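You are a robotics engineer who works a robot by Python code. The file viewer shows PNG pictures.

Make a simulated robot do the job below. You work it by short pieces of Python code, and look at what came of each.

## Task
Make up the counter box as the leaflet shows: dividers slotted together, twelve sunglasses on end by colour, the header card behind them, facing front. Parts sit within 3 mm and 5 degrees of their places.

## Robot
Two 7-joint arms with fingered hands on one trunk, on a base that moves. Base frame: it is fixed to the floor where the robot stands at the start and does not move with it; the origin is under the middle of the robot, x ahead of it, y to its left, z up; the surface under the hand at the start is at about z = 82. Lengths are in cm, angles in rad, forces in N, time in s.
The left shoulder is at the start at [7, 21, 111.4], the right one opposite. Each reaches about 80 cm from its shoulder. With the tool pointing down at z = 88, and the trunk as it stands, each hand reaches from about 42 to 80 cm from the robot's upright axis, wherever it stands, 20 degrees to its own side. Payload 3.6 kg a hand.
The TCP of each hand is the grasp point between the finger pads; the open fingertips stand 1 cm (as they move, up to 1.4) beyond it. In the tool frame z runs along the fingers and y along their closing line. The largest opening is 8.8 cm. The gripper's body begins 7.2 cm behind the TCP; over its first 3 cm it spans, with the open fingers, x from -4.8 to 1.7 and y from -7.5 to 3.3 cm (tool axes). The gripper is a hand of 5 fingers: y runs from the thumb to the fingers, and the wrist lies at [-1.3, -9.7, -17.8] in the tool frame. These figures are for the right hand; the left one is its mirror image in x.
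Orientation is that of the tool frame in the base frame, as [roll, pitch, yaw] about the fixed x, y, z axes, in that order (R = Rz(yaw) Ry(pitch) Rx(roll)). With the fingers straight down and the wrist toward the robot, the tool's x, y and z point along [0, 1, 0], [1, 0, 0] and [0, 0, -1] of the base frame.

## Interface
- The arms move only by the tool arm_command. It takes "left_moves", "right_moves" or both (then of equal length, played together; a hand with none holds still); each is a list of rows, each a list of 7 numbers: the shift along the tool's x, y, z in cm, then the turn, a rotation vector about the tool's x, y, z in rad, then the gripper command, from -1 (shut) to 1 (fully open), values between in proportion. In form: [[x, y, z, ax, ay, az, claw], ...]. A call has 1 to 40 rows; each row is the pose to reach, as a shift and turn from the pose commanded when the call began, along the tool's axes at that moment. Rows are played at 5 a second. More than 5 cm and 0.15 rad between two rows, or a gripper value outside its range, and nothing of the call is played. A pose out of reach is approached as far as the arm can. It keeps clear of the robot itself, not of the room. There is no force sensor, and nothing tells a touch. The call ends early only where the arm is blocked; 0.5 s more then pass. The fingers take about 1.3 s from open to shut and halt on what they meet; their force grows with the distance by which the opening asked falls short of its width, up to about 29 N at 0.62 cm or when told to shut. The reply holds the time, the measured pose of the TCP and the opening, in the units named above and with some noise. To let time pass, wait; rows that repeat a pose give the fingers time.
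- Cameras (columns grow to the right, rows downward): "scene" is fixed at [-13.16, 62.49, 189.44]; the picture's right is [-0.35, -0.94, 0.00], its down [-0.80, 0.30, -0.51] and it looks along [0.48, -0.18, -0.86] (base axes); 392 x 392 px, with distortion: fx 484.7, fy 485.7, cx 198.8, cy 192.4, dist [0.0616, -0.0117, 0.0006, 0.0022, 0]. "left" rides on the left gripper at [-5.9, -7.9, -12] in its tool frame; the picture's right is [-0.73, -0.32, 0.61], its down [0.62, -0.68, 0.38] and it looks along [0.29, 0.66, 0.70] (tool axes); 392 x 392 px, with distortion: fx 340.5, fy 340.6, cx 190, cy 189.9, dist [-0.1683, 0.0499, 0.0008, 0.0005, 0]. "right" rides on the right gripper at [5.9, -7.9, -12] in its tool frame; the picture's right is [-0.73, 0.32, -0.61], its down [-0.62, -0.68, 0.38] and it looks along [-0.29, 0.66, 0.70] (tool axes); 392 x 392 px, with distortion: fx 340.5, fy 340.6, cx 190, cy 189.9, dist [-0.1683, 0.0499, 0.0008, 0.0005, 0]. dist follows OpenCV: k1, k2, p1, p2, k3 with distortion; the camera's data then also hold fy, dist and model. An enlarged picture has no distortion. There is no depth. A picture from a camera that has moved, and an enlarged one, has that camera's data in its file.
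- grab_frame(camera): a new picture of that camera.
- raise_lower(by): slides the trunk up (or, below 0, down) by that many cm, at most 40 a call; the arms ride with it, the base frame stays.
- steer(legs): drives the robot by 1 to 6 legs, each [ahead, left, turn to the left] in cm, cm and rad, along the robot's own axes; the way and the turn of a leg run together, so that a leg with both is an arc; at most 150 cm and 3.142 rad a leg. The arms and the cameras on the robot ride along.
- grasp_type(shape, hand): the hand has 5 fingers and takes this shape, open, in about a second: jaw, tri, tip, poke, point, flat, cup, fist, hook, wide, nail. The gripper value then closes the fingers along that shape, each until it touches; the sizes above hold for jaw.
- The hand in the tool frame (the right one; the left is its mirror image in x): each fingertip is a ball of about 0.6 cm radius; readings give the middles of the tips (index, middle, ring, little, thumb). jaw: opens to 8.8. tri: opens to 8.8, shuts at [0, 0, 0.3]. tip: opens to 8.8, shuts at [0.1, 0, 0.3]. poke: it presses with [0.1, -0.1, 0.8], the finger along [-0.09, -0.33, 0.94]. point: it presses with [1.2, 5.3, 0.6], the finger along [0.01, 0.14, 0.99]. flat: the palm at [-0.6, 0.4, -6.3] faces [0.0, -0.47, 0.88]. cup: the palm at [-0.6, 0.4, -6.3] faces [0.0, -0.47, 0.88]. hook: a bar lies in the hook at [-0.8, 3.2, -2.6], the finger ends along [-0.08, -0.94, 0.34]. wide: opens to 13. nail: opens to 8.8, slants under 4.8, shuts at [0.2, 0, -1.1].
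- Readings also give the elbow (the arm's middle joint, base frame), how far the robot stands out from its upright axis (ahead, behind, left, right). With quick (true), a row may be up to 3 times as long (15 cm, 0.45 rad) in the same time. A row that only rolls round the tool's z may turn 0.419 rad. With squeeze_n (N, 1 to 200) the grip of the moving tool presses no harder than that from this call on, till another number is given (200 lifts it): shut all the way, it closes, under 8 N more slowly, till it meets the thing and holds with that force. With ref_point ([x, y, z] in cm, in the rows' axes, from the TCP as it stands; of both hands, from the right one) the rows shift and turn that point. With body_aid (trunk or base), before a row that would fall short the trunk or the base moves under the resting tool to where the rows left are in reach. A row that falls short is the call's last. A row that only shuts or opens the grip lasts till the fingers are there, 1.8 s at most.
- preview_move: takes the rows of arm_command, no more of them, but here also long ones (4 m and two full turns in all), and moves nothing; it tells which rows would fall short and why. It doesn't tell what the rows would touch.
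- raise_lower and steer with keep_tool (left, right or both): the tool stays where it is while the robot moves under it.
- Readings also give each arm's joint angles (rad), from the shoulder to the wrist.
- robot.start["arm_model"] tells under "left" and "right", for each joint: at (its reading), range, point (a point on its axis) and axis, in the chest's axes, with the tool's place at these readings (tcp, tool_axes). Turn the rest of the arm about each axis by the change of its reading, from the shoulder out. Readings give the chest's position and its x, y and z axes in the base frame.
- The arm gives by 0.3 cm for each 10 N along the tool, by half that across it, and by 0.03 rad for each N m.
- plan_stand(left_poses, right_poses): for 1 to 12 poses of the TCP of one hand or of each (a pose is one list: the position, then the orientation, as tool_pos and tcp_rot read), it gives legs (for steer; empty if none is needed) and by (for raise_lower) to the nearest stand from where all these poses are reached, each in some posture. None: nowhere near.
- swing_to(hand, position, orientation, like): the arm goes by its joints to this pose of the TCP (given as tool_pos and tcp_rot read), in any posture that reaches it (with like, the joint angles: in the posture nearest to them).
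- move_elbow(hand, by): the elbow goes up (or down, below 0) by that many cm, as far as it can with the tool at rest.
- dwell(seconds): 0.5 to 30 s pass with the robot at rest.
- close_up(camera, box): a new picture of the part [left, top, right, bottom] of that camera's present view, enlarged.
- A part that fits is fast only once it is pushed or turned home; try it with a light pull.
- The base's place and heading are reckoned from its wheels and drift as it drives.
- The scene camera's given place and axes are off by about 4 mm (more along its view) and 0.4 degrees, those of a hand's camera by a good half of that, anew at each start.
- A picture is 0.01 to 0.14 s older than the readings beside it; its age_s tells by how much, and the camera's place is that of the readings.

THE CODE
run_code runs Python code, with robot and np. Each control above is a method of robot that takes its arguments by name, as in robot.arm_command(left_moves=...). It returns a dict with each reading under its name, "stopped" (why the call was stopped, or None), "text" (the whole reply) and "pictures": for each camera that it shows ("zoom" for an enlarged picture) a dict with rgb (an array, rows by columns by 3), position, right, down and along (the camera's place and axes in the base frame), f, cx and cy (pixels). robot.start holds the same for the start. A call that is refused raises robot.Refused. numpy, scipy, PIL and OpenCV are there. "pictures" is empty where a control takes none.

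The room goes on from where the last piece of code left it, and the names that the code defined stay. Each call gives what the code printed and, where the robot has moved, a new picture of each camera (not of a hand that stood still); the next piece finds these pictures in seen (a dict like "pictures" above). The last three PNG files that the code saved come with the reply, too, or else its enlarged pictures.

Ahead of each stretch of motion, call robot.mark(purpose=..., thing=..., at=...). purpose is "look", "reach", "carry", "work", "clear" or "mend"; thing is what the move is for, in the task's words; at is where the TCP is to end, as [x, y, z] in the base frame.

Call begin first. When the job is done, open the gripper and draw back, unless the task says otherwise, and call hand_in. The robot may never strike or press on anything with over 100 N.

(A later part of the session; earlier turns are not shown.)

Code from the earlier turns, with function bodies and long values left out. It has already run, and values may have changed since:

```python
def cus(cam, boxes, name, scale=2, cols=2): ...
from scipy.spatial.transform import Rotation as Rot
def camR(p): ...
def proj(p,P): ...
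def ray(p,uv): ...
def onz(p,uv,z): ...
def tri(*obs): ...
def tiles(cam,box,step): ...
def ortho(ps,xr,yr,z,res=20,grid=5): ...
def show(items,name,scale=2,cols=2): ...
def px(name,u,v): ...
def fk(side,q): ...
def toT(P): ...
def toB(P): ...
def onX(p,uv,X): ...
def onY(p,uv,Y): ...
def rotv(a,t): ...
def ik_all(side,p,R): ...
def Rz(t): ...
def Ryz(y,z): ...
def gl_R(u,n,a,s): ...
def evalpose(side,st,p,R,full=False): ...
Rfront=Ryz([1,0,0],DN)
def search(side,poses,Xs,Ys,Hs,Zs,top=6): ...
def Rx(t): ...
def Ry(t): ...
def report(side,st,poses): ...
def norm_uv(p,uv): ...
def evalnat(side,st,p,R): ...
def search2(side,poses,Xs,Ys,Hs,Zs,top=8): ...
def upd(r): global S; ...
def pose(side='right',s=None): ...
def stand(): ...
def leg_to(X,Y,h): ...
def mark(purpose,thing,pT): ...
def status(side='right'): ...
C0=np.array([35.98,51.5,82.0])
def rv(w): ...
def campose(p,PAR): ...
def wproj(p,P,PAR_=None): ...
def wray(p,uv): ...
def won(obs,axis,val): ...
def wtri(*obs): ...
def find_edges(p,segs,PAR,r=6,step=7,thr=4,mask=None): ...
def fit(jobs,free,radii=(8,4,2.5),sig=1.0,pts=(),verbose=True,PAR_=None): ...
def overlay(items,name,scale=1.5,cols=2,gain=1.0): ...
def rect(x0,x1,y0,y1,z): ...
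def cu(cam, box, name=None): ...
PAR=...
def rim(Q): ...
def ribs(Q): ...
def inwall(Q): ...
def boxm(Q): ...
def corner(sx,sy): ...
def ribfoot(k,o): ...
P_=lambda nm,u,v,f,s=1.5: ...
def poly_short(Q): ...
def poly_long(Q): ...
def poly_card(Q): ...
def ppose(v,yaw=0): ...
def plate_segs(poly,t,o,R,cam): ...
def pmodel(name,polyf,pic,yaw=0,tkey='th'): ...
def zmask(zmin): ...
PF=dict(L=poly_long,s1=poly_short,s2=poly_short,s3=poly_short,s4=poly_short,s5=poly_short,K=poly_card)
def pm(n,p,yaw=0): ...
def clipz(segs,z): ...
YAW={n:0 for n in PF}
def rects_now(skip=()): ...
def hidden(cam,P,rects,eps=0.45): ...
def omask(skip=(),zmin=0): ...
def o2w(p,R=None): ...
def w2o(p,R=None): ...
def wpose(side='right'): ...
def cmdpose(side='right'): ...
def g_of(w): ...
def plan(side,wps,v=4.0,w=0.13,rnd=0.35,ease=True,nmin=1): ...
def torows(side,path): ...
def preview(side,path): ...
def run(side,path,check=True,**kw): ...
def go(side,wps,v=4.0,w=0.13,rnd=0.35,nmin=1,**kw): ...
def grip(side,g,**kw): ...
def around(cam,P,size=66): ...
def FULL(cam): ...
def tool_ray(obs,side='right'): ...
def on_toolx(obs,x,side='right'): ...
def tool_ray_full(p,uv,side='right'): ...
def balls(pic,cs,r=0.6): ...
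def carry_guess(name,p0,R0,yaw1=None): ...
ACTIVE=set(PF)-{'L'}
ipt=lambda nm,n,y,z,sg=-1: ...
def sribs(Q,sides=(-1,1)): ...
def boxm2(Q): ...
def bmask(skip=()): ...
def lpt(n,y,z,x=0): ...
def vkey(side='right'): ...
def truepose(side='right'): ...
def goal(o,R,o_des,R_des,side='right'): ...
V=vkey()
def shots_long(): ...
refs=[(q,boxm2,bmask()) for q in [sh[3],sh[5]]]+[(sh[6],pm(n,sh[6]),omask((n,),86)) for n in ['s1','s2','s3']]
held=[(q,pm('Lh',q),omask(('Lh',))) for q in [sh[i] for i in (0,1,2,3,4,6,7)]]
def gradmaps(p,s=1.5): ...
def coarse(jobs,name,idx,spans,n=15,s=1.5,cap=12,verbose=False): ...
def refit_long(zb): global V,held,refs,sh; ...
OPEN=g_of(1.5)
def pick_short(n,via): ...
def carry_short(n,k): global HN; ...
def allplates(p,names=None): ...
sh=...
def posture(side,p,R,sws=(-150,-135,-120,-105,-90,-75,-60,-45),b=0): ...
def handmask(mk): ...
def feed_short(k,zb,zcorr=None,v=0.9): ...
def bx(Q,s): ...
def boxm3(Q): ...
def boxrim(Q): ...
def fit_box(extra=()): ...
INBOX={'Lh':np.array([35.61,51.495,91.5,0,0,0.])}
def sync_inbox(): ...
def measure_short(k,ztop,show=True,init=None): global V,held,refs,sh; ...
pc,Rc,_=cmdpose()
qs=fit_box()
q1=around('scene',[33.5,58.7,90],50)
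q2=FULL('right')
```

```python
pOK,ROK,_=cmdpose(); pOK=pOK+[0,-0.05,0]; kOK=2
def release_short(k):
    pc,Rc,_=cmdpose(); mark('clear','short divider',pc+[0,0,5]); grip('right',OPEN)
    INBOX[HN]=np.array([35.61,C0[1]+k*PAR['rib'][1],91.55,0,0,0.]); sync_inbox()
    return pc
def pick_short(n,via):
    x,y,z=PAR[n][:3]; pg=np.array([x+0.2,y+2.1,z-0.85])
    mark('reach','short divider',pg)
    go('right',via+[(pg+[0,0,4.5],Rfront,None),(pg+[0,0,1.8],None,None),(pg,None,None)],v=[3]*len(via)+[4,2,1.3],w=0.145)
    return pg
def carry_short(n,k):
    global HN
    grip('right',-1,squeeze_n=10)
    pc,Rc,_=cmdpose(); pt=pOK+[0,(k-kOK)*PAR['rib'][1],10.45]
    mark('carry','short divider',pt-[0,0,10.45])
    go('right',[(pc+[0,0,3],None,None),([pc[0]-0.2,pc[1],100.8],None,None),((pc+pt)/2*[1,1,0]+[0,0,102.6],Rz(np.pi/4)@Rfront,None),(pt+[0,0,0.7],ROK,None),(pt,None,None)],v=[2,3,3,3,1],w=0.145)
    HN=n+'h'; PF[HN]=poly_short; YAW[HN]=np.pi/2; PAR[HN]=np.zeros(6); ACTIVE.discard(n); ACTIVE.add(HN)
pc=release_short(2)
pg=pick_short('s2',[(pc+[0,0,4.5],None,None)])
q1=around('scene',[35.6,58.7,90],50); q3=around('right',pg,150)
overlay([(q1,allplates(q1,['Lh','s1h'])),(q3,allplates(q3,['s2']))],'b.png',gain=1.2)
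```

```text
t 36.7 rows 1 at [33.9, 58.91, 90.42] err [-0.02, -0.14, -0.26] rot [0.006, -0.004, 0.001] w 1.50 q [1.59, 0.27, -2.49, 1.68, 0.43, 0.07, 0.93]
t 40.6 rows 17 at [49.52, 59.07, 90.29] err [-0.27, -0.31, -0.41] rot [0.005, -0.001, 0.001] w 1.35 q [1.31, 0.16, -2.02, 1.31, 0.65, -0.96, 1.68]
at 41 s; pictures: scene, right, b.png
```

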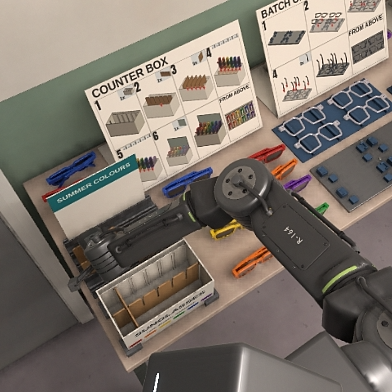

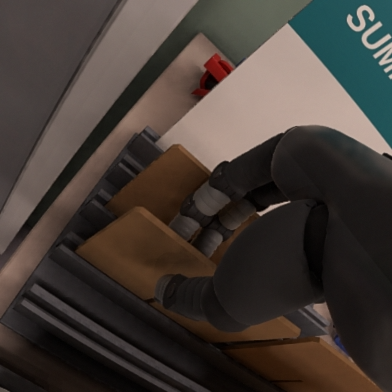

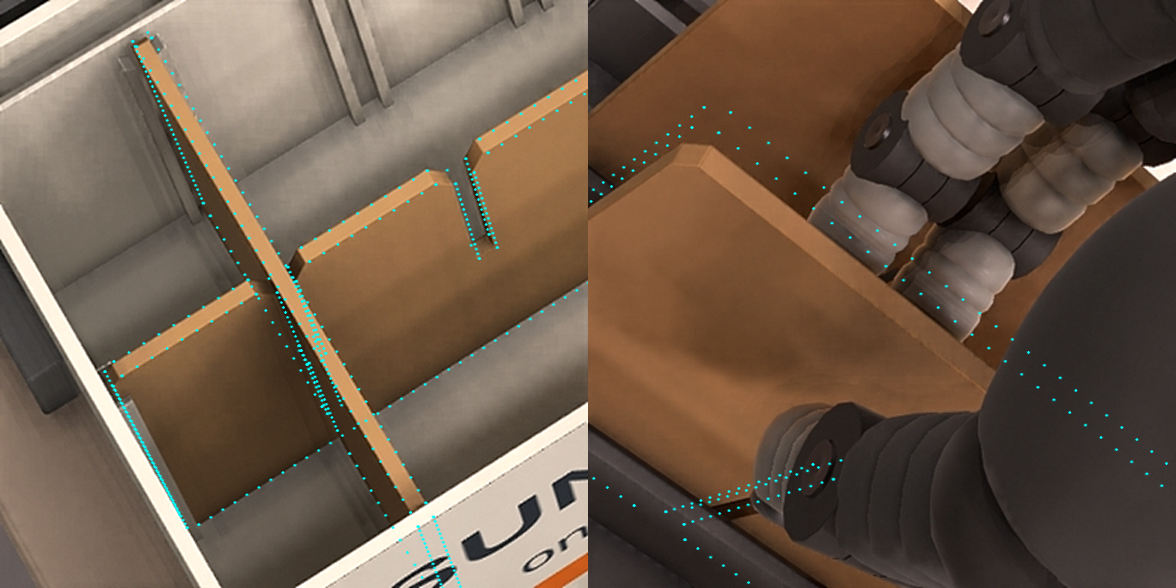

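```python
OFF=np.array([-.37,-.25,-.2])
def vprior(side='right',off=None):
    pc,Rc,_=cmdpose(side); p,R=wpose(side); dR=Rc@R.T; o=o2w(toT(FULL(side)['position']))
    return np.concatenate([pc+(OFF if off is None else off)+dR@(o-p)-o,Rot.from_matrix(dR).as_rotvec()*0.5])
def slide(jobs,name,cam,span=0.6):
    """search along the hand camera's line of sight with the scene camera's pictures"""
    c=PAR[name][:3]-[0,0,4]; d=c-cam; d/=np.linalg.norm(d); base=PAR[name].copy(); PAR['_s']=np.zeros(1)
    def wrap(mod):
        def f(Q):
            Q2=dict(Q); Q2[name]=base+np.concatenate([d*Q['_s'][0],np.zeros(3)]); return mod(Q2)
        return f
    coarse([(p,wrap(m),k) for p,m,k in jobs],'_s',(0,),(span,),n=49,s=1.2); PAR[name][:3]+=d*PAR['_s'][0]; return PAR['_s'][0]
def measure_short(k,ztop,show=True):
    global sh,refs,held,V
    c=bx(PAR,[35.61,C0[1]+k*PAR['rib'][1],ztop]); y=c[1]; V=vkey(); PAR[V]=vprior(); PAR[HN]=np.concatenate([c,[0,0,PAR['bp'][2]]])
    sh=[around('scene',[33.5,y,ztop-5],56),cu('right',[0,200,130,330]),cu('right',[70,272,190,392]),cu('right',[150,285,257,392]),cu('right',[70,185,190,305]),cu('right',[215,285,322,392]),cu('right',[0,290,102,392])]
    stat=[n for n in ACTIVE if n!=HN and n!='K']
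    refs=[(q,boxm3,handmask(bmask())) for q in sh[1:]]+[(q,pm(n,q,YAW[n]),handmask(omask((n,),84.6 if n[-1]!='h' else 88))) for q in sh[1:] for n in stat]
    refs=[j for j in refs if len(find_edges(j[0],j[1](PAR),PAR,r=10,mask=j[2]))>6]
    held=[(q,pm(HN,q,YAW[HN]),handmask(omask((HN,)))) for q in sh[:6]]
    VPR=(PAR[V].copy(),[.15,.15,.15,.004,.004,.004])
    coarse(refs,V,(0,1,2),(.4,.4,.4),n=25,s=2)
    fit(refs,{V:VPR},radii=(8,4),sig=2,verbose=False)
    fr={HN:(PAR[HN].copy(),[.4,.4,.4,.04,.02,.04])}
    coarse(held[1:],HN,(0,1,2),(.6,.6,.5),n=25,s=2)
    coarse(held[1:],HN,(1,3,5),(.3,.06,.06),n=25,s=2)
    fit(held[1:],fr,radii=(14,7,4),sig=2,verbose=False)
    print('  slide',slide(held[:1],HN,campose(sh[1],PAR)[0]))
    fr[V]=VPR; fit(held[:1]*3+held[1:]+refs,fr,radii=(4,3),sig=2)
    Hs=PAR['short'][1]; hs=PAR['short'][0]/2
    w=bx(PAR,[[35.61-hs,C0[1]+k*PAR['rib'][1],0],[35.61+hs,C0[1]+k*PAR['rib'][1],0]])
    print('lower corner errors front',lpt(HN,hs,-Hs)-w[0],'back',lpt(HN,-hs,-Hs)-w[1],'true-cmd',truepose()[0]-cmdpose()[0])
    if show: overlay([(q,np.concatenate([allplates(q,[HN,'Lh']),boxm3(PAR)])) for q in sh[:4]],'a.png',gain=1.2)
def feed_short(k,zb,zcorr,v=0.9):
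    Hs=PAR['short'][1]; o,R=ppose(PAR[HN],YAW[HN])
    pg,Rg=goal(o,R,bx(PAR,[35.61,C0[1]+k*PAR['rib'][1],zcorr+Hs]),Rz(np.pi/2+PAR['bp'][2]))
    wp=[(pg,Rg,None),(pg-[0,0,zcorr-max(zb,89.8)],None,None)]
    if zb<89.8: wp.append((pg-[0,0,zcorr-zb],None,None))
    go('right',wp,v=[0.5,v,1.5][:len(wp)],w=0.03,rnd=0.25)
carry_short('s2',1)
measure_short(1,102.0)
```

```text
t 41.8 rows 1 at [49.56, 59.08, 90.3] err [-0.24, -0.31, -0.4] rot [0.005, -0.001, 0.001] w 0.04 q [1.31, 0.16, -2.02, 1.31, 0.65, -0.96, 1.68]
t 45.7 rows 17 at [33.77, 55.31, 100.93] err [-0.15, -0.1, -0.2] rot [0.003, 0.001, -0.001] w 0.00 q [1.67, 0.64, -2.16, 1.95, 1.84, -0.39, -0.58]
  slide -0.07500000000000007
  s2h [35.4342, 54.9686, 102.1355, -0.03, -0.0122, -0.048] +- [0.01, 0.006, 0.015, 0.001, 0.001, 0.001]
  vr21 [-0.355, -0.1641, 0.0501, -0.0025, -0.0014, -0.0039] +- [0.016, 0.021, 0.019, 0.001, 0.001, 0.001]
  n/med res [(108, 0.29), (108, 0.29), (108, 0.29), (104, 0.16), (117, 0.13), (98, 0.29), (167, 0.21), (68, 0.22), (214, 0.47), (191, 0.25), (131, 0.4), (156, 0.47), (108, 0.25), (14, 2.36), (41, 1.03), (118, 0.87), (8, 1.59), (14, 1.58), (40, 0.21), (81, 0.92)]
lower corner errors front [-0.06 -0.24 92.69] back [-0.07 -0.67 92.83] true-cmd [-0.46 -0.31 -0.16]
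at 46 s; pictures: scene, right, a.png
```

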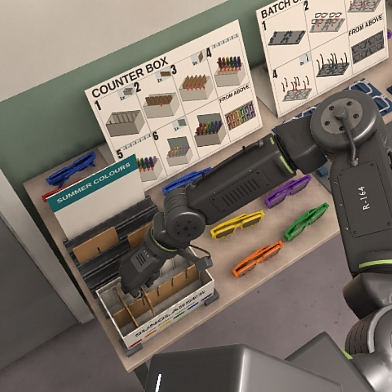

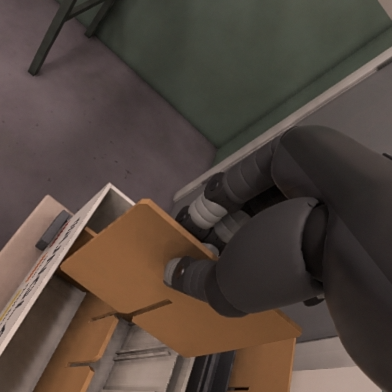

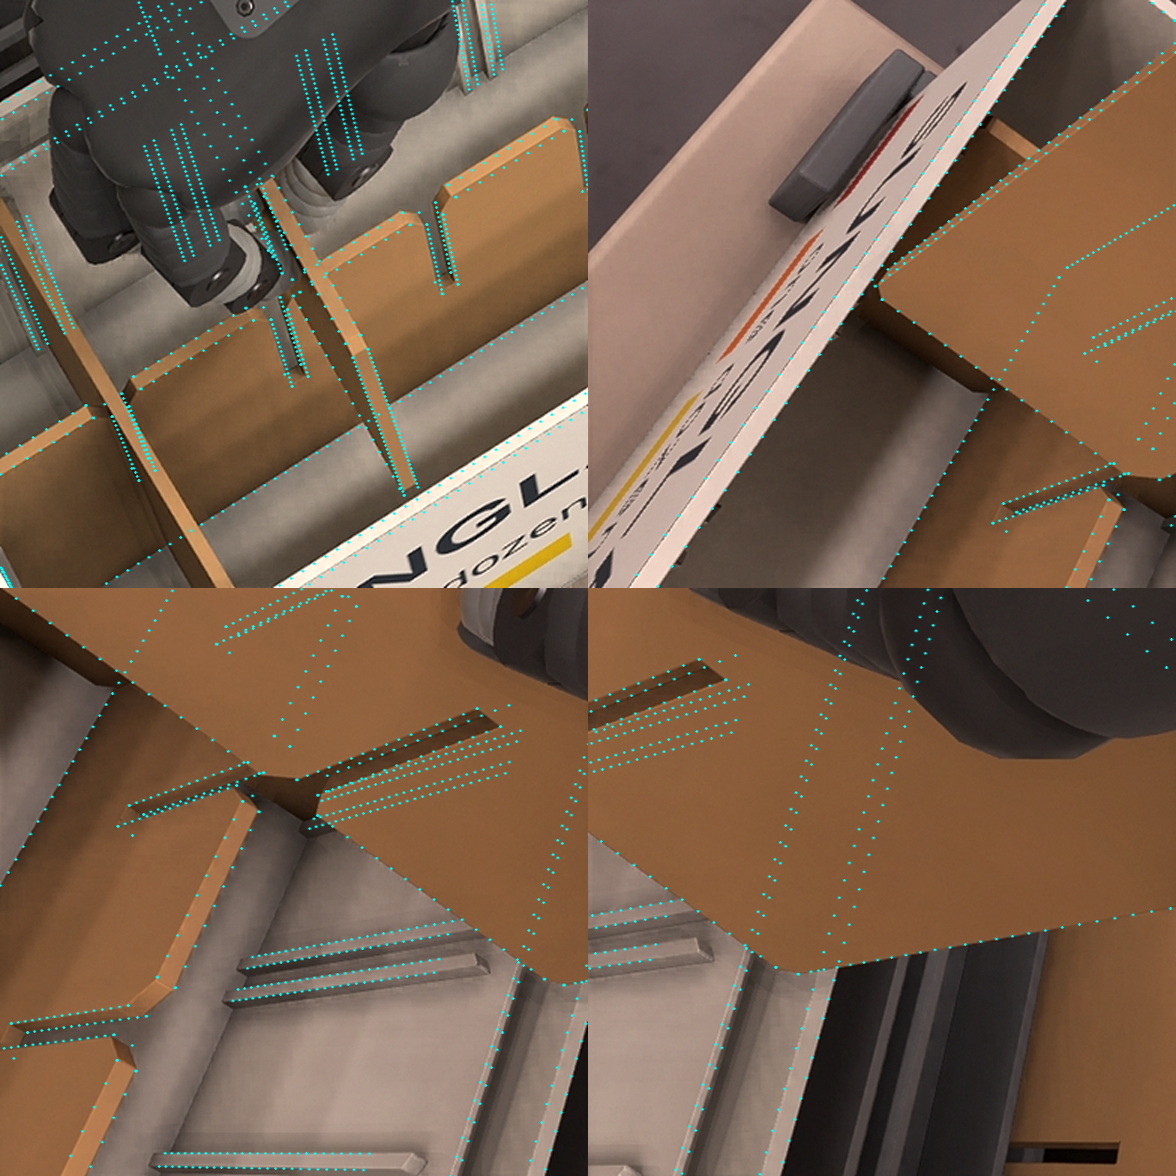

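```python
def fit_box(verbose=True):
    qs=[around('scene',P,56) for P in ([30.5,61,92],[30.5,42,92],[41,61,92],[41,42,92],[30.3,51.5,92])]
    jb=[(q,boxrim,None) for q in qs]; PAR['bp']=np.zeros(3)
    coarse(jb,'bp',(0,1,2),(.25,.25,.02),n=21,s=1.0)
    fit(jb,{'bp':(np.zeros(3),[.3,.3,.02])},radii=(3,2),sig=2,verbose=verbose); sync_inbox()
    return qs
qs=fit_box(); measure_short(1,102.0,show=False)
feed_short(1,90.0,92.45)
qs=fit_box(); measure_short(1,99.4)
```

```text
bp [0.0529, 0.098, 0.0001] +- [0.004, 0.004, 0.001]
  n/med res [(146, 0.24), (109, 0.4), (118, 0.06), (57, 0.24), (129, 0.49)]
  slide -0.125
  s2h [35.5098, 54.9891, 102.1616, -0.0292, -0.0097, -0.0408] +- [0.01, 0.006, 0.014, 0.001, 0.001, 0.001]
  vr21 [-0.1989, -0.2069, 0.0784, -0.0014, 0.0008, 0.0031] +- [0.016, 0.02, 0.019, 0.001, 0.001, 0.0]
  n/med res [(108, 0.25), (108, 0.25), (108, 0.25), (104, 0.22), (117, 0.18), (97, 0.22), (167, 0.27), (68, 0.13), (214, 0.47), (190, 0.27), (129, 0.34), (155, 0.46), (105, 0.27), (15, 2.85), (41, 1.01), (117, 0.9), (25, 0.41), (13, 1.33), (56, 0.11), (81, 0.75)]
lower corner errors front [-0.06 -0.27 92.73] back [-0.07 -0.69 92.84] true-cmd [-0.39 -0.3  -0.14]
t 47.3 rows 6 at [33.87, 55.45, 98.0] err [-0.18, -0.11, -0.37] rot [0.001, -0.002, -0.004] w 0.00 q [1.53, 0.64, -2.09, 1.87, 1.9, -0.41, -0.74]
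  bp [0.0525, 0.0974, 0.0] +- [0.004, 0.004, 0.001]
  n/med res [(146, 0.24), (117, 0.35), (117, 0.07), (57, 0.25), (129, 0.49)]
  slide -0.050000000000000044
  s2h [35.6765, 55.247, 99.1871, -0.0059, -0.0024, -0.0034] +- [0.008, 0.006, 0.012, 0.001, 0.001, 0.001]
  vr22 [-0.2877, -0.0563, 0.0577, -0.0023, 0.0012, -0.0002] +- [0.013, 0.022, 0.017, 0.001, 0.001, 0.001]
  n/med res [(101, 0.17), (101, 0.17), (101, 0.17), (92, 0.39), (111, 0.3), (95, 0.27), (167, 0.31), (69, 0.26), (235, 0.5), (84, 0.2), (181, 0.34), (198, 0.5), (51, 0.39), (111, 0.41), (10, 0.76), (21, 0.62), (128, 1.0), (13, 0.98), (38, 0.22), (39, 1.09)]
lower corner errors front [ 0.04  0.02 89.79] back [ 0.04 -0.02 89.82] true-cmd [-0.48 -0.2  -0.34]
at 47 s; pictures: scene, right, a.png
```

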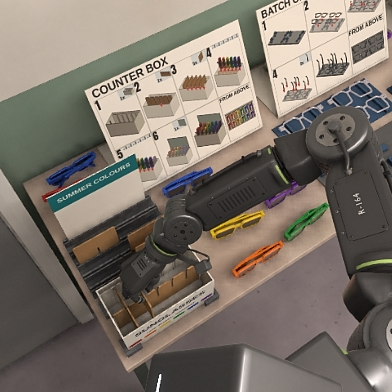

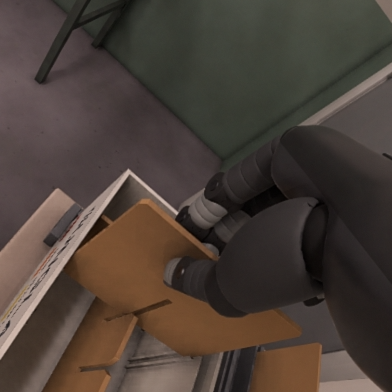

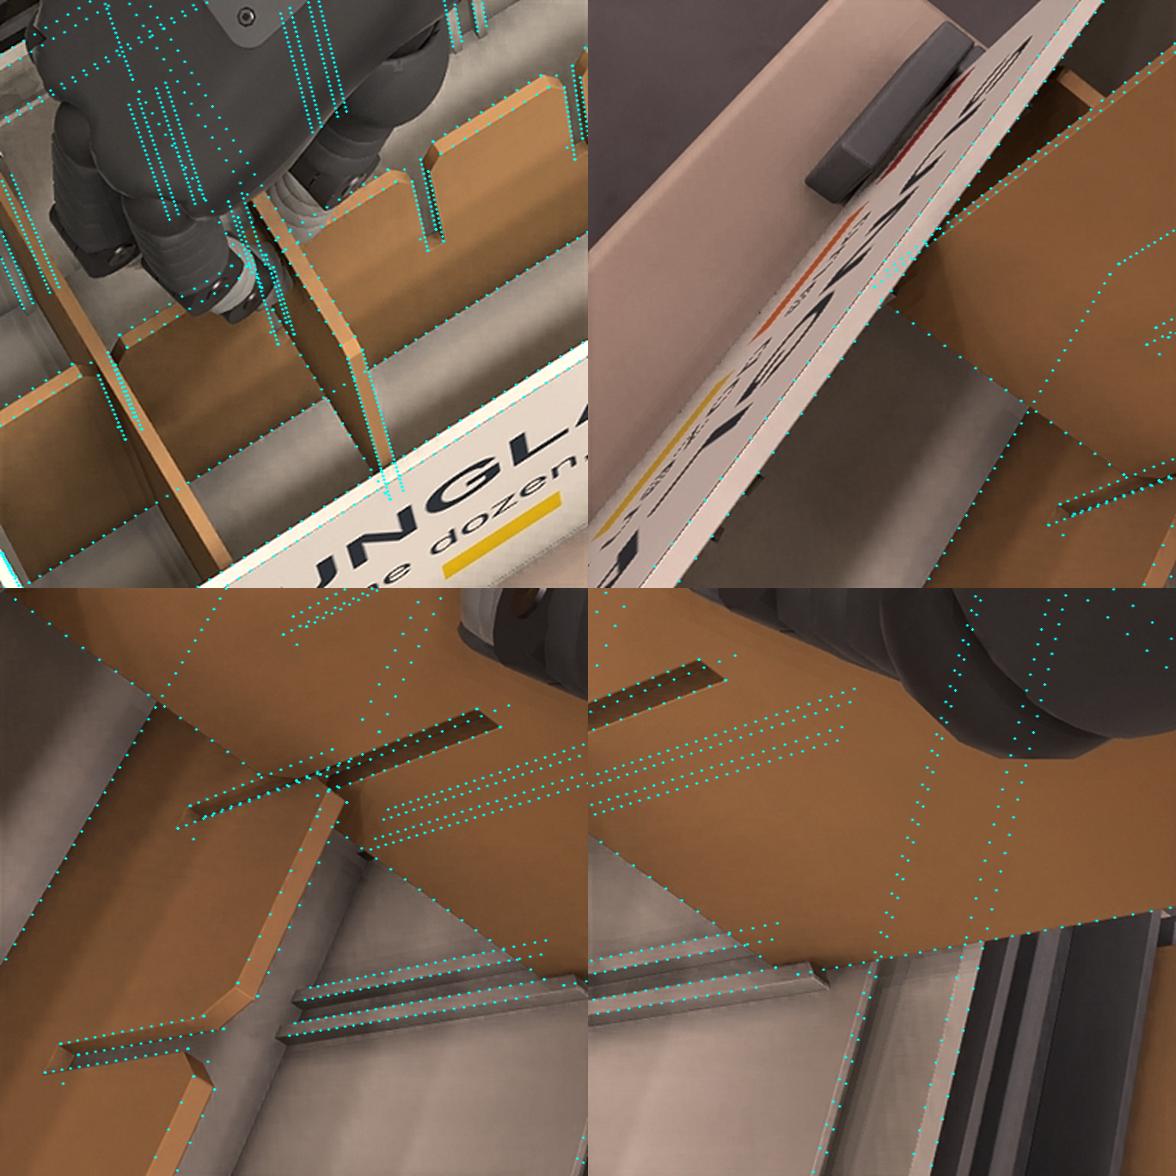

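```python
def home_short():
    pc,Rc,_=cmdpose(); dz=PAR[HN][2]-91.58
    go('right',[(pc-[0,0,dz],None,None)],v=1.5,rnd=0.25)
def check_seated():
    q=around('scene',[35.6,PAR[HN][1],90],50); return q
home_short()
p2,R2,_=cmdpose(); pOK=0.5*(pOK+[0,-PAR['rib'][1],0]+p2); ROK=Rot.from_matrix([ROK,R2]).mean().as_matrix(); kOK=1
q0=FULL('right')
pc=release_short(1)
pg=pick_short('s3',[(pc+[0,0,4.5],None,None)])
q1=around('scene',[35.6,55.1,90],56); q3=around('right',pg,150)
overlay([(q0,[]),(q1,allplates(q1,['Lh','s1h','s2h'])),(q3,[])],'b.png',gain=1.2)
```

```text
t 49.1 rows 7 at [33.94, 55.58, 90.63] err [-0.12, 0.02, -0.13] rot [0.001, -0.003, -0.005] w 0.01 q [1.32, 0.58, -2.07, 1.69, 1.91, -0.36, -0.91]
t 50.7 rows 1 at [33.95, 55.6, 90.59] err [-0.11, 0.04, -0.17] rot [0.001, -0.003, -0.005] w 1.46 q [1.32, 0.58, -2.07, 1.69, 1.91, -0.36, -0.9]
t 54.6 rows 17 at [53.08, 59.42, 90.55] err [-0.21, 0.03, -0.15] rot [0.004, 0.003, 0.001] w 1.51 q [1.12, 0.15, -1.66, 1.12, 0.55, -1.0, 1.35]
at 55 s; pictures: scene, right, b.png
```

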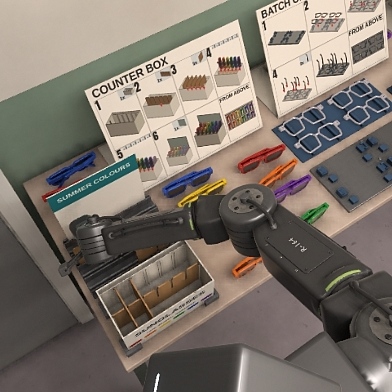

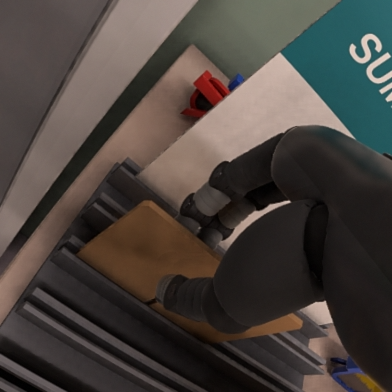

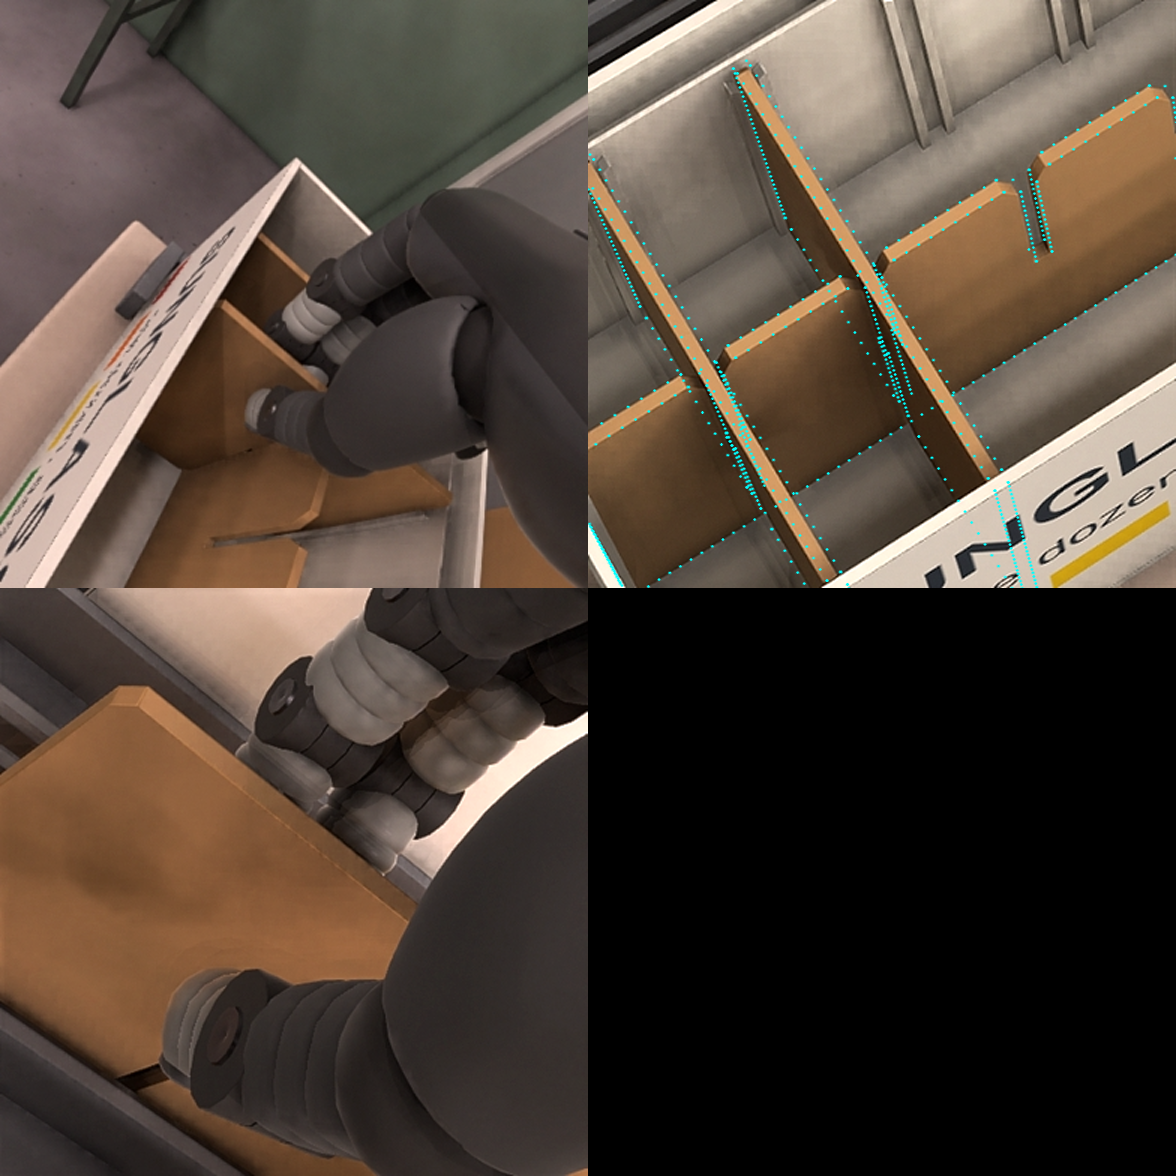

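```python
carry_short('s3',0)
qs=fit_box(); measure_short(0,102.0)
```

```text
t 55.8 rows 1 at [53.1, 59.38, 90.56] err [-0.19, -0.0, -0.14] rot [0.003, 0.003, 0.001] w 0.00 q [1.12, 0.15, -1.66, 1.12, 0.55, -1.0, 1.35]
t 59.8 rows 17 at [33.79, 51.78, 100.94] err [-0.2, -0.1, -0.23] rot [0.001, -0.002, -0.001] w 0.00 q [1.33, 0.84, -1.75, 1.96, 1.71, -0.68, -0.68]
  bp [0.061, 0.0975, 0.0002] +- [0.004, 0.004, 0.001]
  n/med res [(145, 0.23), (138, 0.31), (141, 0.08), (89, 0.16), (129, 0.48)]
  slide 0.04999999999999993
  s3h [35.7848, 51.5075, 101.9644, 0.0158, 0.0212, -0.0124] +- [0.013, 0.006, 0.014, 0.001, 0.002, 0.001]
  vr27 [-0.1485, -0.1691, 0.0806, -0.0008, 0.0019, 0.0014] +- [0.024, 0.022, 0.023, 0.001, 0.001, 0.001]
  n/med res [(108, 0.21), (108, 0.21), (108, 0.21), (98, 0.43), (112, 0.18), (95, 0.21), (174, 0.24), (70, 0.26), (160, 0.45), (163, 0.4), (114, 0.52), (122, 0.42), (77, 0.39), (20, 0.06), (42, 0.65), (16, 0.32), (121, 0.46), (29, 0.08), (10, 1.19), (18, 0.37), (87, 0.56)]
lower corner errors front [-0.08  0.12 92.7 ] back [-0.09 -0.   92.48] true-cmd [-0.38 -0.27 -0.17]
at 60 s; pictures: scene, right, a.png
```

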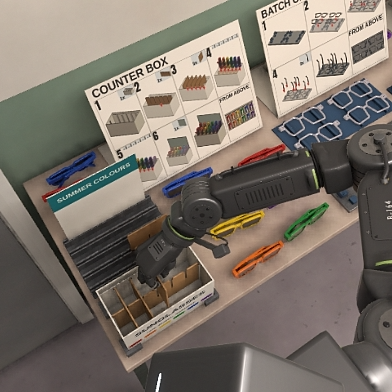

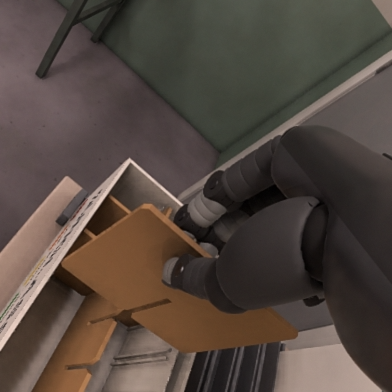

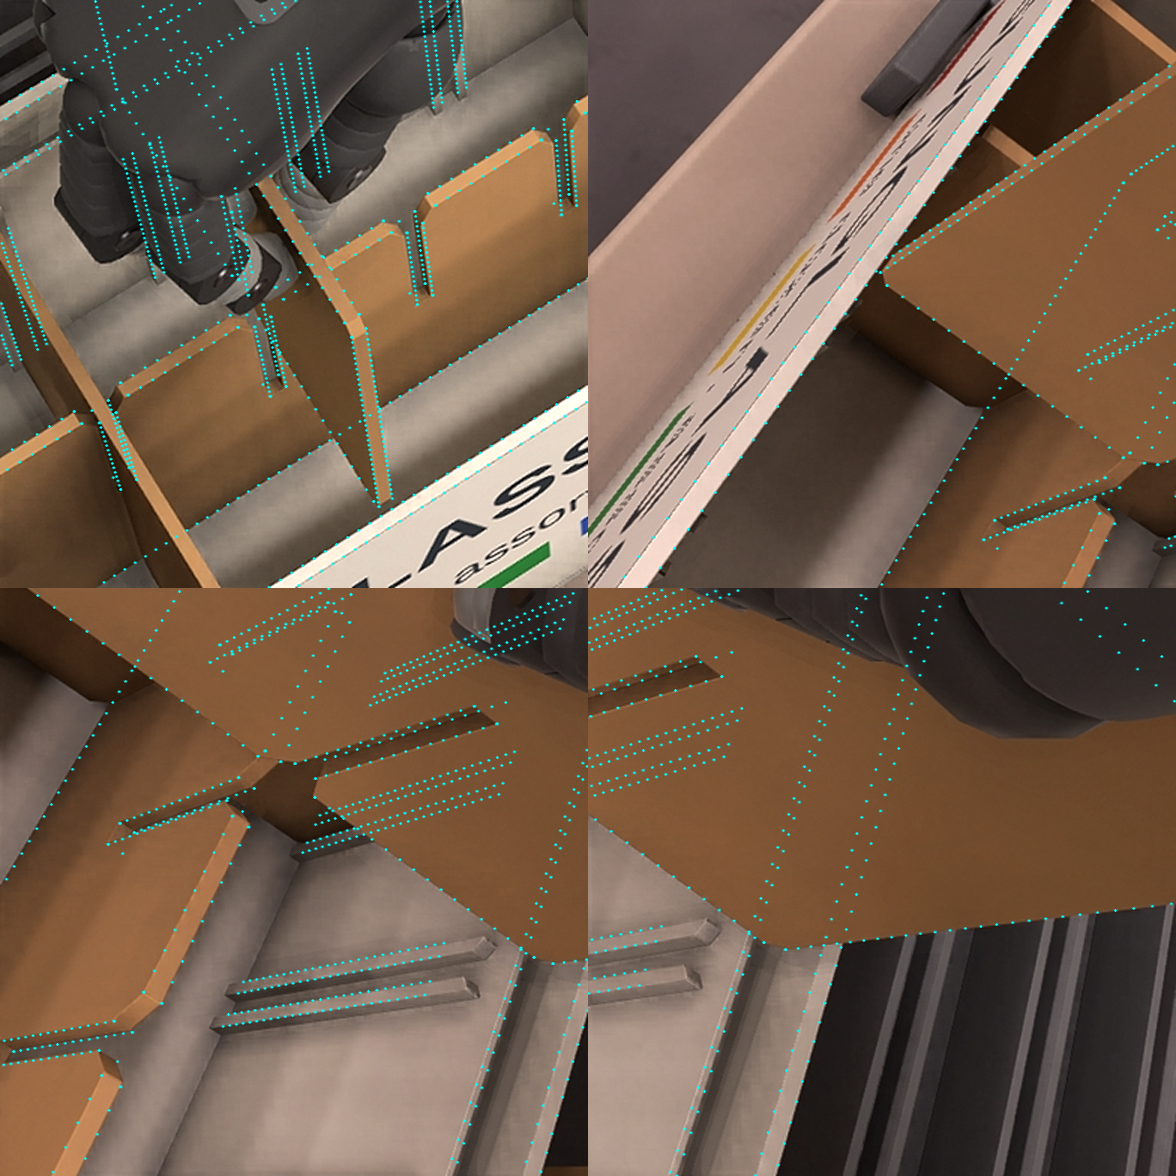

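```python
def errs(k):
    Hs=PAR['short'][1]; hs=PAR['short'][0]/2
    w=bx(PAR,[[35.61-hs,C0[1]+k*PAR['rib'][1],0],[35.61+hs,C0[1]+k*PAR['rib'][1],0]])
    return np.array([lpt(HN,hs,-Hs)-w[0],lpt(HN,-hs,-Hs)-w[1]])
def insert_short(k):
    feed_short(k,90.0,92.35)
    fit_box(False); measure_short(k,99.4)
    e=errs(k); assert np.abs(e[:,:2]).max()<0.16 and e[:,2].max()<90.35, e
    home_short()
insert_short(0)
pc=release_short(0)
pg=pick_short('s4',[(pc+[0,0,4.5],None,None)])
q1=around('scene',[35.6,55.1,90],66); q3=around('right',pg,150)
overlay([(q1,allplates(q1,['Lh','s1h','s2h','s3h'])),(q3,[])],'b.png',gain=1.2)
```

```text
t 61.2 rows 5 at [33.59, 51.81, 98.4] err [-0.3, -0.13, -0.14] rot [-0.0, -0.003, -0.002] w 0.00 q [1.32, 0.82, -1.81, 1.93, 1.67, -0.63, -0.69]
  slide 0.125
  s3h [35.6148, 51.5485, 99.3579, 0.0057, -0.0031, -0.0001] +- [0.011, 0.007, 0.013, 0.001, 0.002, 0.001]
  vr28 [-0.2727, -0.0999, 0.1155, -0.0018, 0.0038, 0.0029] +- [0.021, 0.025, 0.023, 0.001, 0.001, 0.001]
  n/med res [(93, 0.26), (93, 0.26), (93, 0.26), (84, 0.65), (105, 0.26), (93, 0.2), (175, 0.38), (70, 0.46), (152, 0.45), (118, 0.36), (150, 0.48), (112, 0.51), (74, 0.28), (25, 0.91), (15, 0.18), (130, 0.8), (40, 0.03), (5, 0.18), (21, 0.25), (14, 0.55), (44, 0.81)]
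lower corner errors front [-0.03  0.01 89.96] back [-0.03  0.   89.99] true-cmd [-0.65 -0.23 -0.06]
t 63.0 rows 7 at [33.68, 51.9, 90.54] err [-0.22, -0.03, -0.22] rot [-0.0, -0.003, -0.002] w 0.00 q [1.15, 0.74, -1.82, 1.75, 1.66, -0.54, -0.84]
t 64.8 rows 1 at [33.72, 51.86, 90.57] err [-0.18, -0.07, -0.19] rot [-0.0, -0.003, -0.002] w 1.38 q [1.15, 0.74, -1.82, 1.75, 1.66, -0.54, -0.84]
t 68.7 rows 17 at [46.2, 47.8, 90.58] err [-0.11, 0.0, -0.11] rot [0.008, -0.003, -0.001] w 1.44 q [0.9, 0.6, -1.45, 1.66, 0.36, -1.1, 1.31]
at 69 s; pictures: scene, right, a.png, b.png
```

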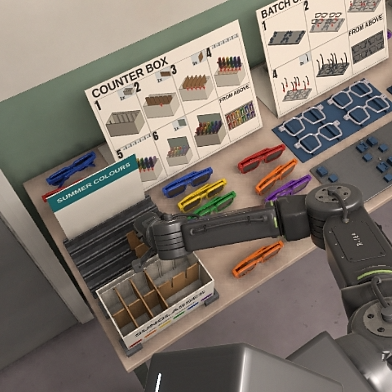

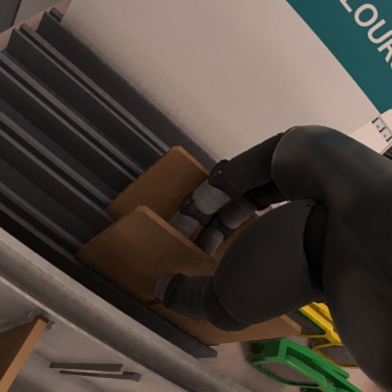

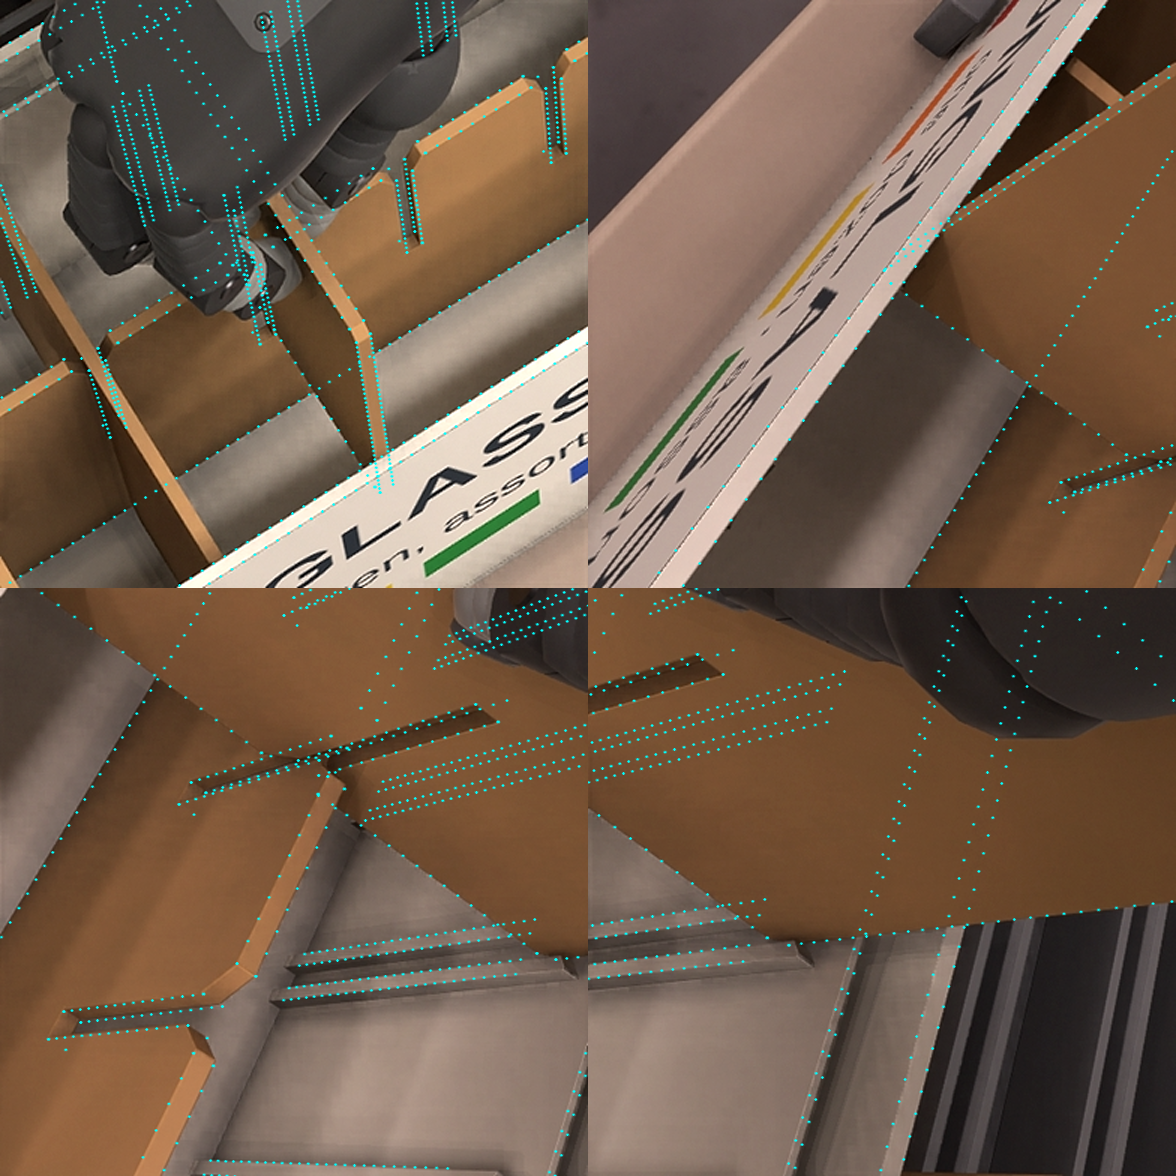

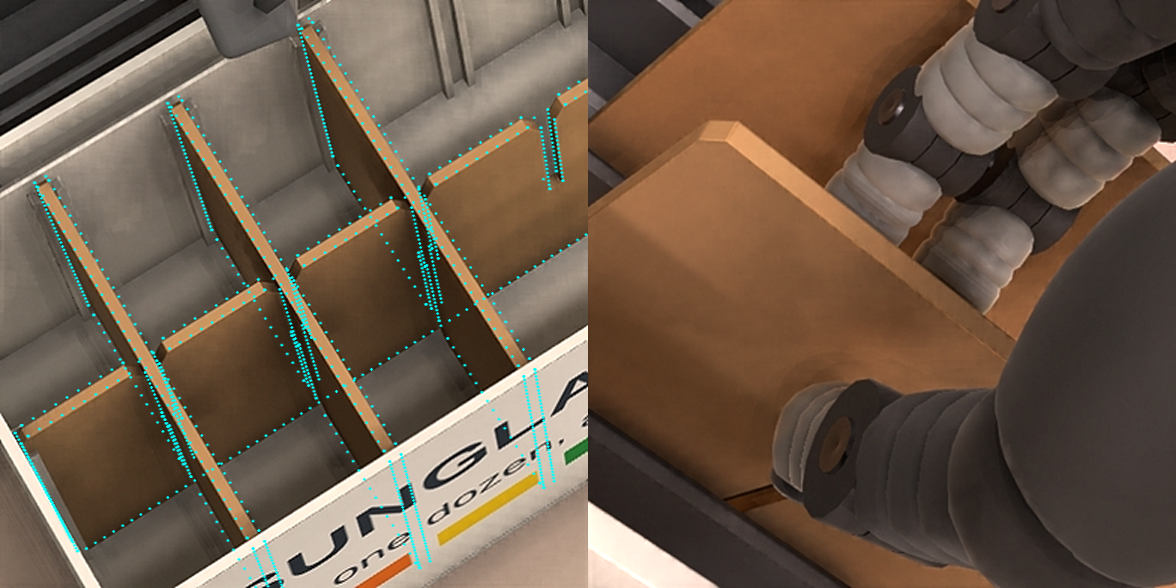

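```python
carry_short('s4',-1)
qs=fit_box(); measure_short(-1,102.0)
```

```text
t 69.9 rows 1 at [46.21, 47.8, 90.6] err [-0.1, 0.0, -0.09] rot [0.008, -0.005, 0.001] w 0.00 q [0.9, 0.6, -1.45, 1.66, 0.36, -1.1, 1.31]
t 73.8 rows 17 at [33.85, 48.22, 101.0] err [-0.15, -0.07, -0.17] rot [0.005, -0.002, -0.002] w 0.00 q [1.14, 0.95, -1.52, 1.96, 1.71, -0.82, -0.79]
  bp [0.0562, 0.0978, 0.0002] +- [0.004, 0.004, 0.001]
  n/med res [(146, 0.22), (138, 0.33), (141, 0.08), (65, 0.16), (129, 0.49)]
  slide 0.09999999999999998
  s4h [35.7186, 48.0575, 101.8657, 0.0317, 0.0276, 0.0188] +- [0.012, 0.007, 0.014, 0.001, 0.001, 0.001]
  vr33 [-0.2183, -0.0723, 0.0997, -0.0007, -0.0001, 0.0028] +- [0.023, 0.022, 0.023, 0.001, 0.001, 0.001]
  n/med res [(113, 0.26), (113, 0.26), (113, 0.26), (97, 0.35), (102, 0.11), (94, 0.13), (201, 0.18), (59, 0.24), (120, 0.41), (154, 0.19), (97, 0.68), (75, 0.4), (62, 0.41), (43, 1.05), (15, 0.14), (18, 0.87), (122, 0.82), (14, 1.56), (25, 1.18), (31, 2.14), (16, 0.15), (29, 1.0), (6, 2.02), (87, 0.79)]
lower corner errors front [-0.21  0.25 92.63] back [-0.21  0.45 92.35] true-cmd [-0.39 -0.14 -0.07]
at 74 s; pictures: scene, right, a.png
```

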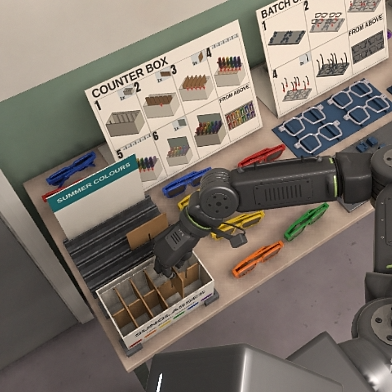

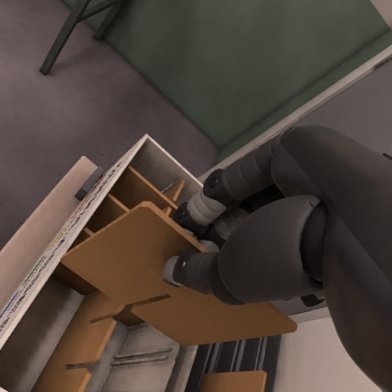

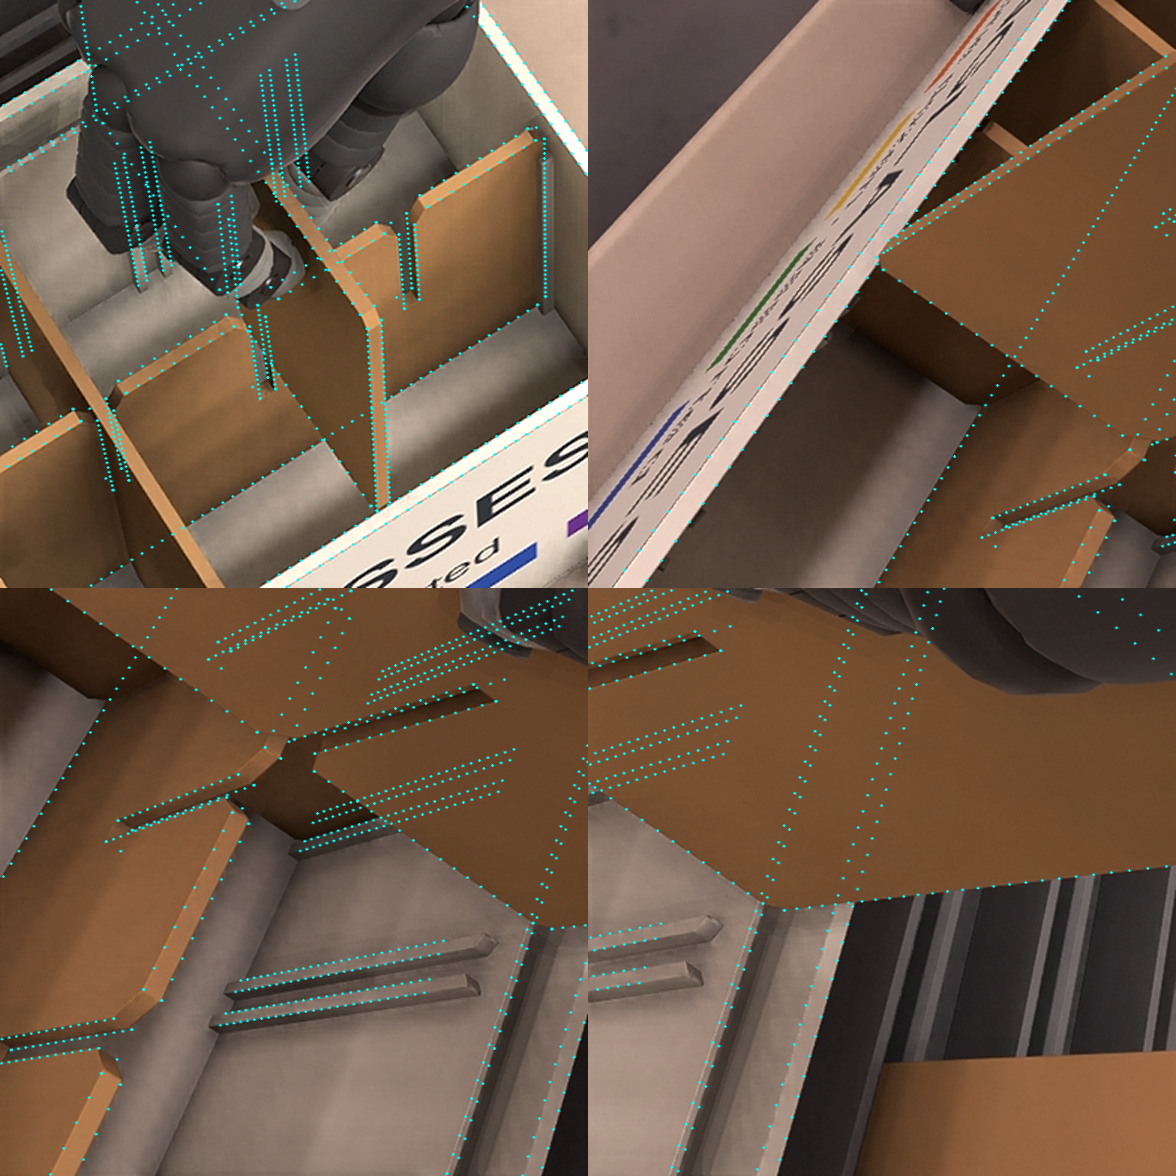

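```python
insert_short(-1)
pc=release_short(-1)
PAR['s5'][2]+=0.2
pg=pick_short('s5',[(pc+[0,0,4.5],None,None)])
PAR['s5'][2]-=0.2
q1=around('scene',[35.6,51.5,90],80); q3=around('right',pg,150)
overlay([(q1,allplates(q1,['Lh','s1h','s2h','s3h','s4h'])),(q3,[])],'b.png',gain=1.2)
```

```text
t 75.3 rows 6 at [33.79, 48.09, 98.31] err [-0.17, -0.17, -0.31] rot [0.006, -0.0, -0.001] w 0.00 q [1.12, 0.93, -1.57, 1.95, 1.62, -0.76, -0.75]
  slide 0.0
  s4h [35.6083, 48.0476, 99.4157, 0.0015, -0.0005, 0.0019] +- [0.01, 0.006, 0.012, 0.001, 0.002, 0.001]
  vr34 [-0.3307, -0.2187, 0.0195, -0.0011, 0.0042, 0.0023] +- [0.021, 0.017, 0.023, 0.001, 0.001, 0.001]
  n/med res [(92, 0.26), (92, 0.26), (92, 0.26), (89, 0.38), (98, 0.17), (92, 0.16), (195, 0.22), (61, 0.12), (108, 0.49), (141, 0.17), (145, 0.39), (76, 0.52), (74, 0.36), (31, 1.15), (18, 0.08), (132, 1.04), (11, 1.59), (18, 2.34), (22, 0.09), (32, 1.26), (12, 1.51), (44, 0.99)]
lower corner errors front [-0.05  0.05 90.03] back [-0.05  0.07 90.04] true-cmd [-0.57 -0.38 -0.33]
t 77.1 rows 7 at [33.71, 48.27, 90.4] err [-0.25, 0.02, -0.39] rot [0.006, 0.002, -0.001] w 0.00 q [0.97, 0.85, -1.59, 1.77, 1.6, -0.65, -0.9]
t 78.7 rows 1 at [33.71, 48.27, 90.42] err [-0.25, 0.02, -0.37] rot [0.006, -0.0, -0.001] w 1.59 q [0.97, 0.85, -1.59, 1.77, 1.6, -0.65, -0.9]
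t 82.5 rows 17 at [49.5, 47.75, 90.66] err [-0.31, -0.05, -0.22] rot [0.002, -0.003, -0.002] w 1.59 q [0.85, 0.53, -1.31, 1.52, 0.37, -1.08, 1.15]
at 83 s; pictures: scene, right, a.png, b.png
```

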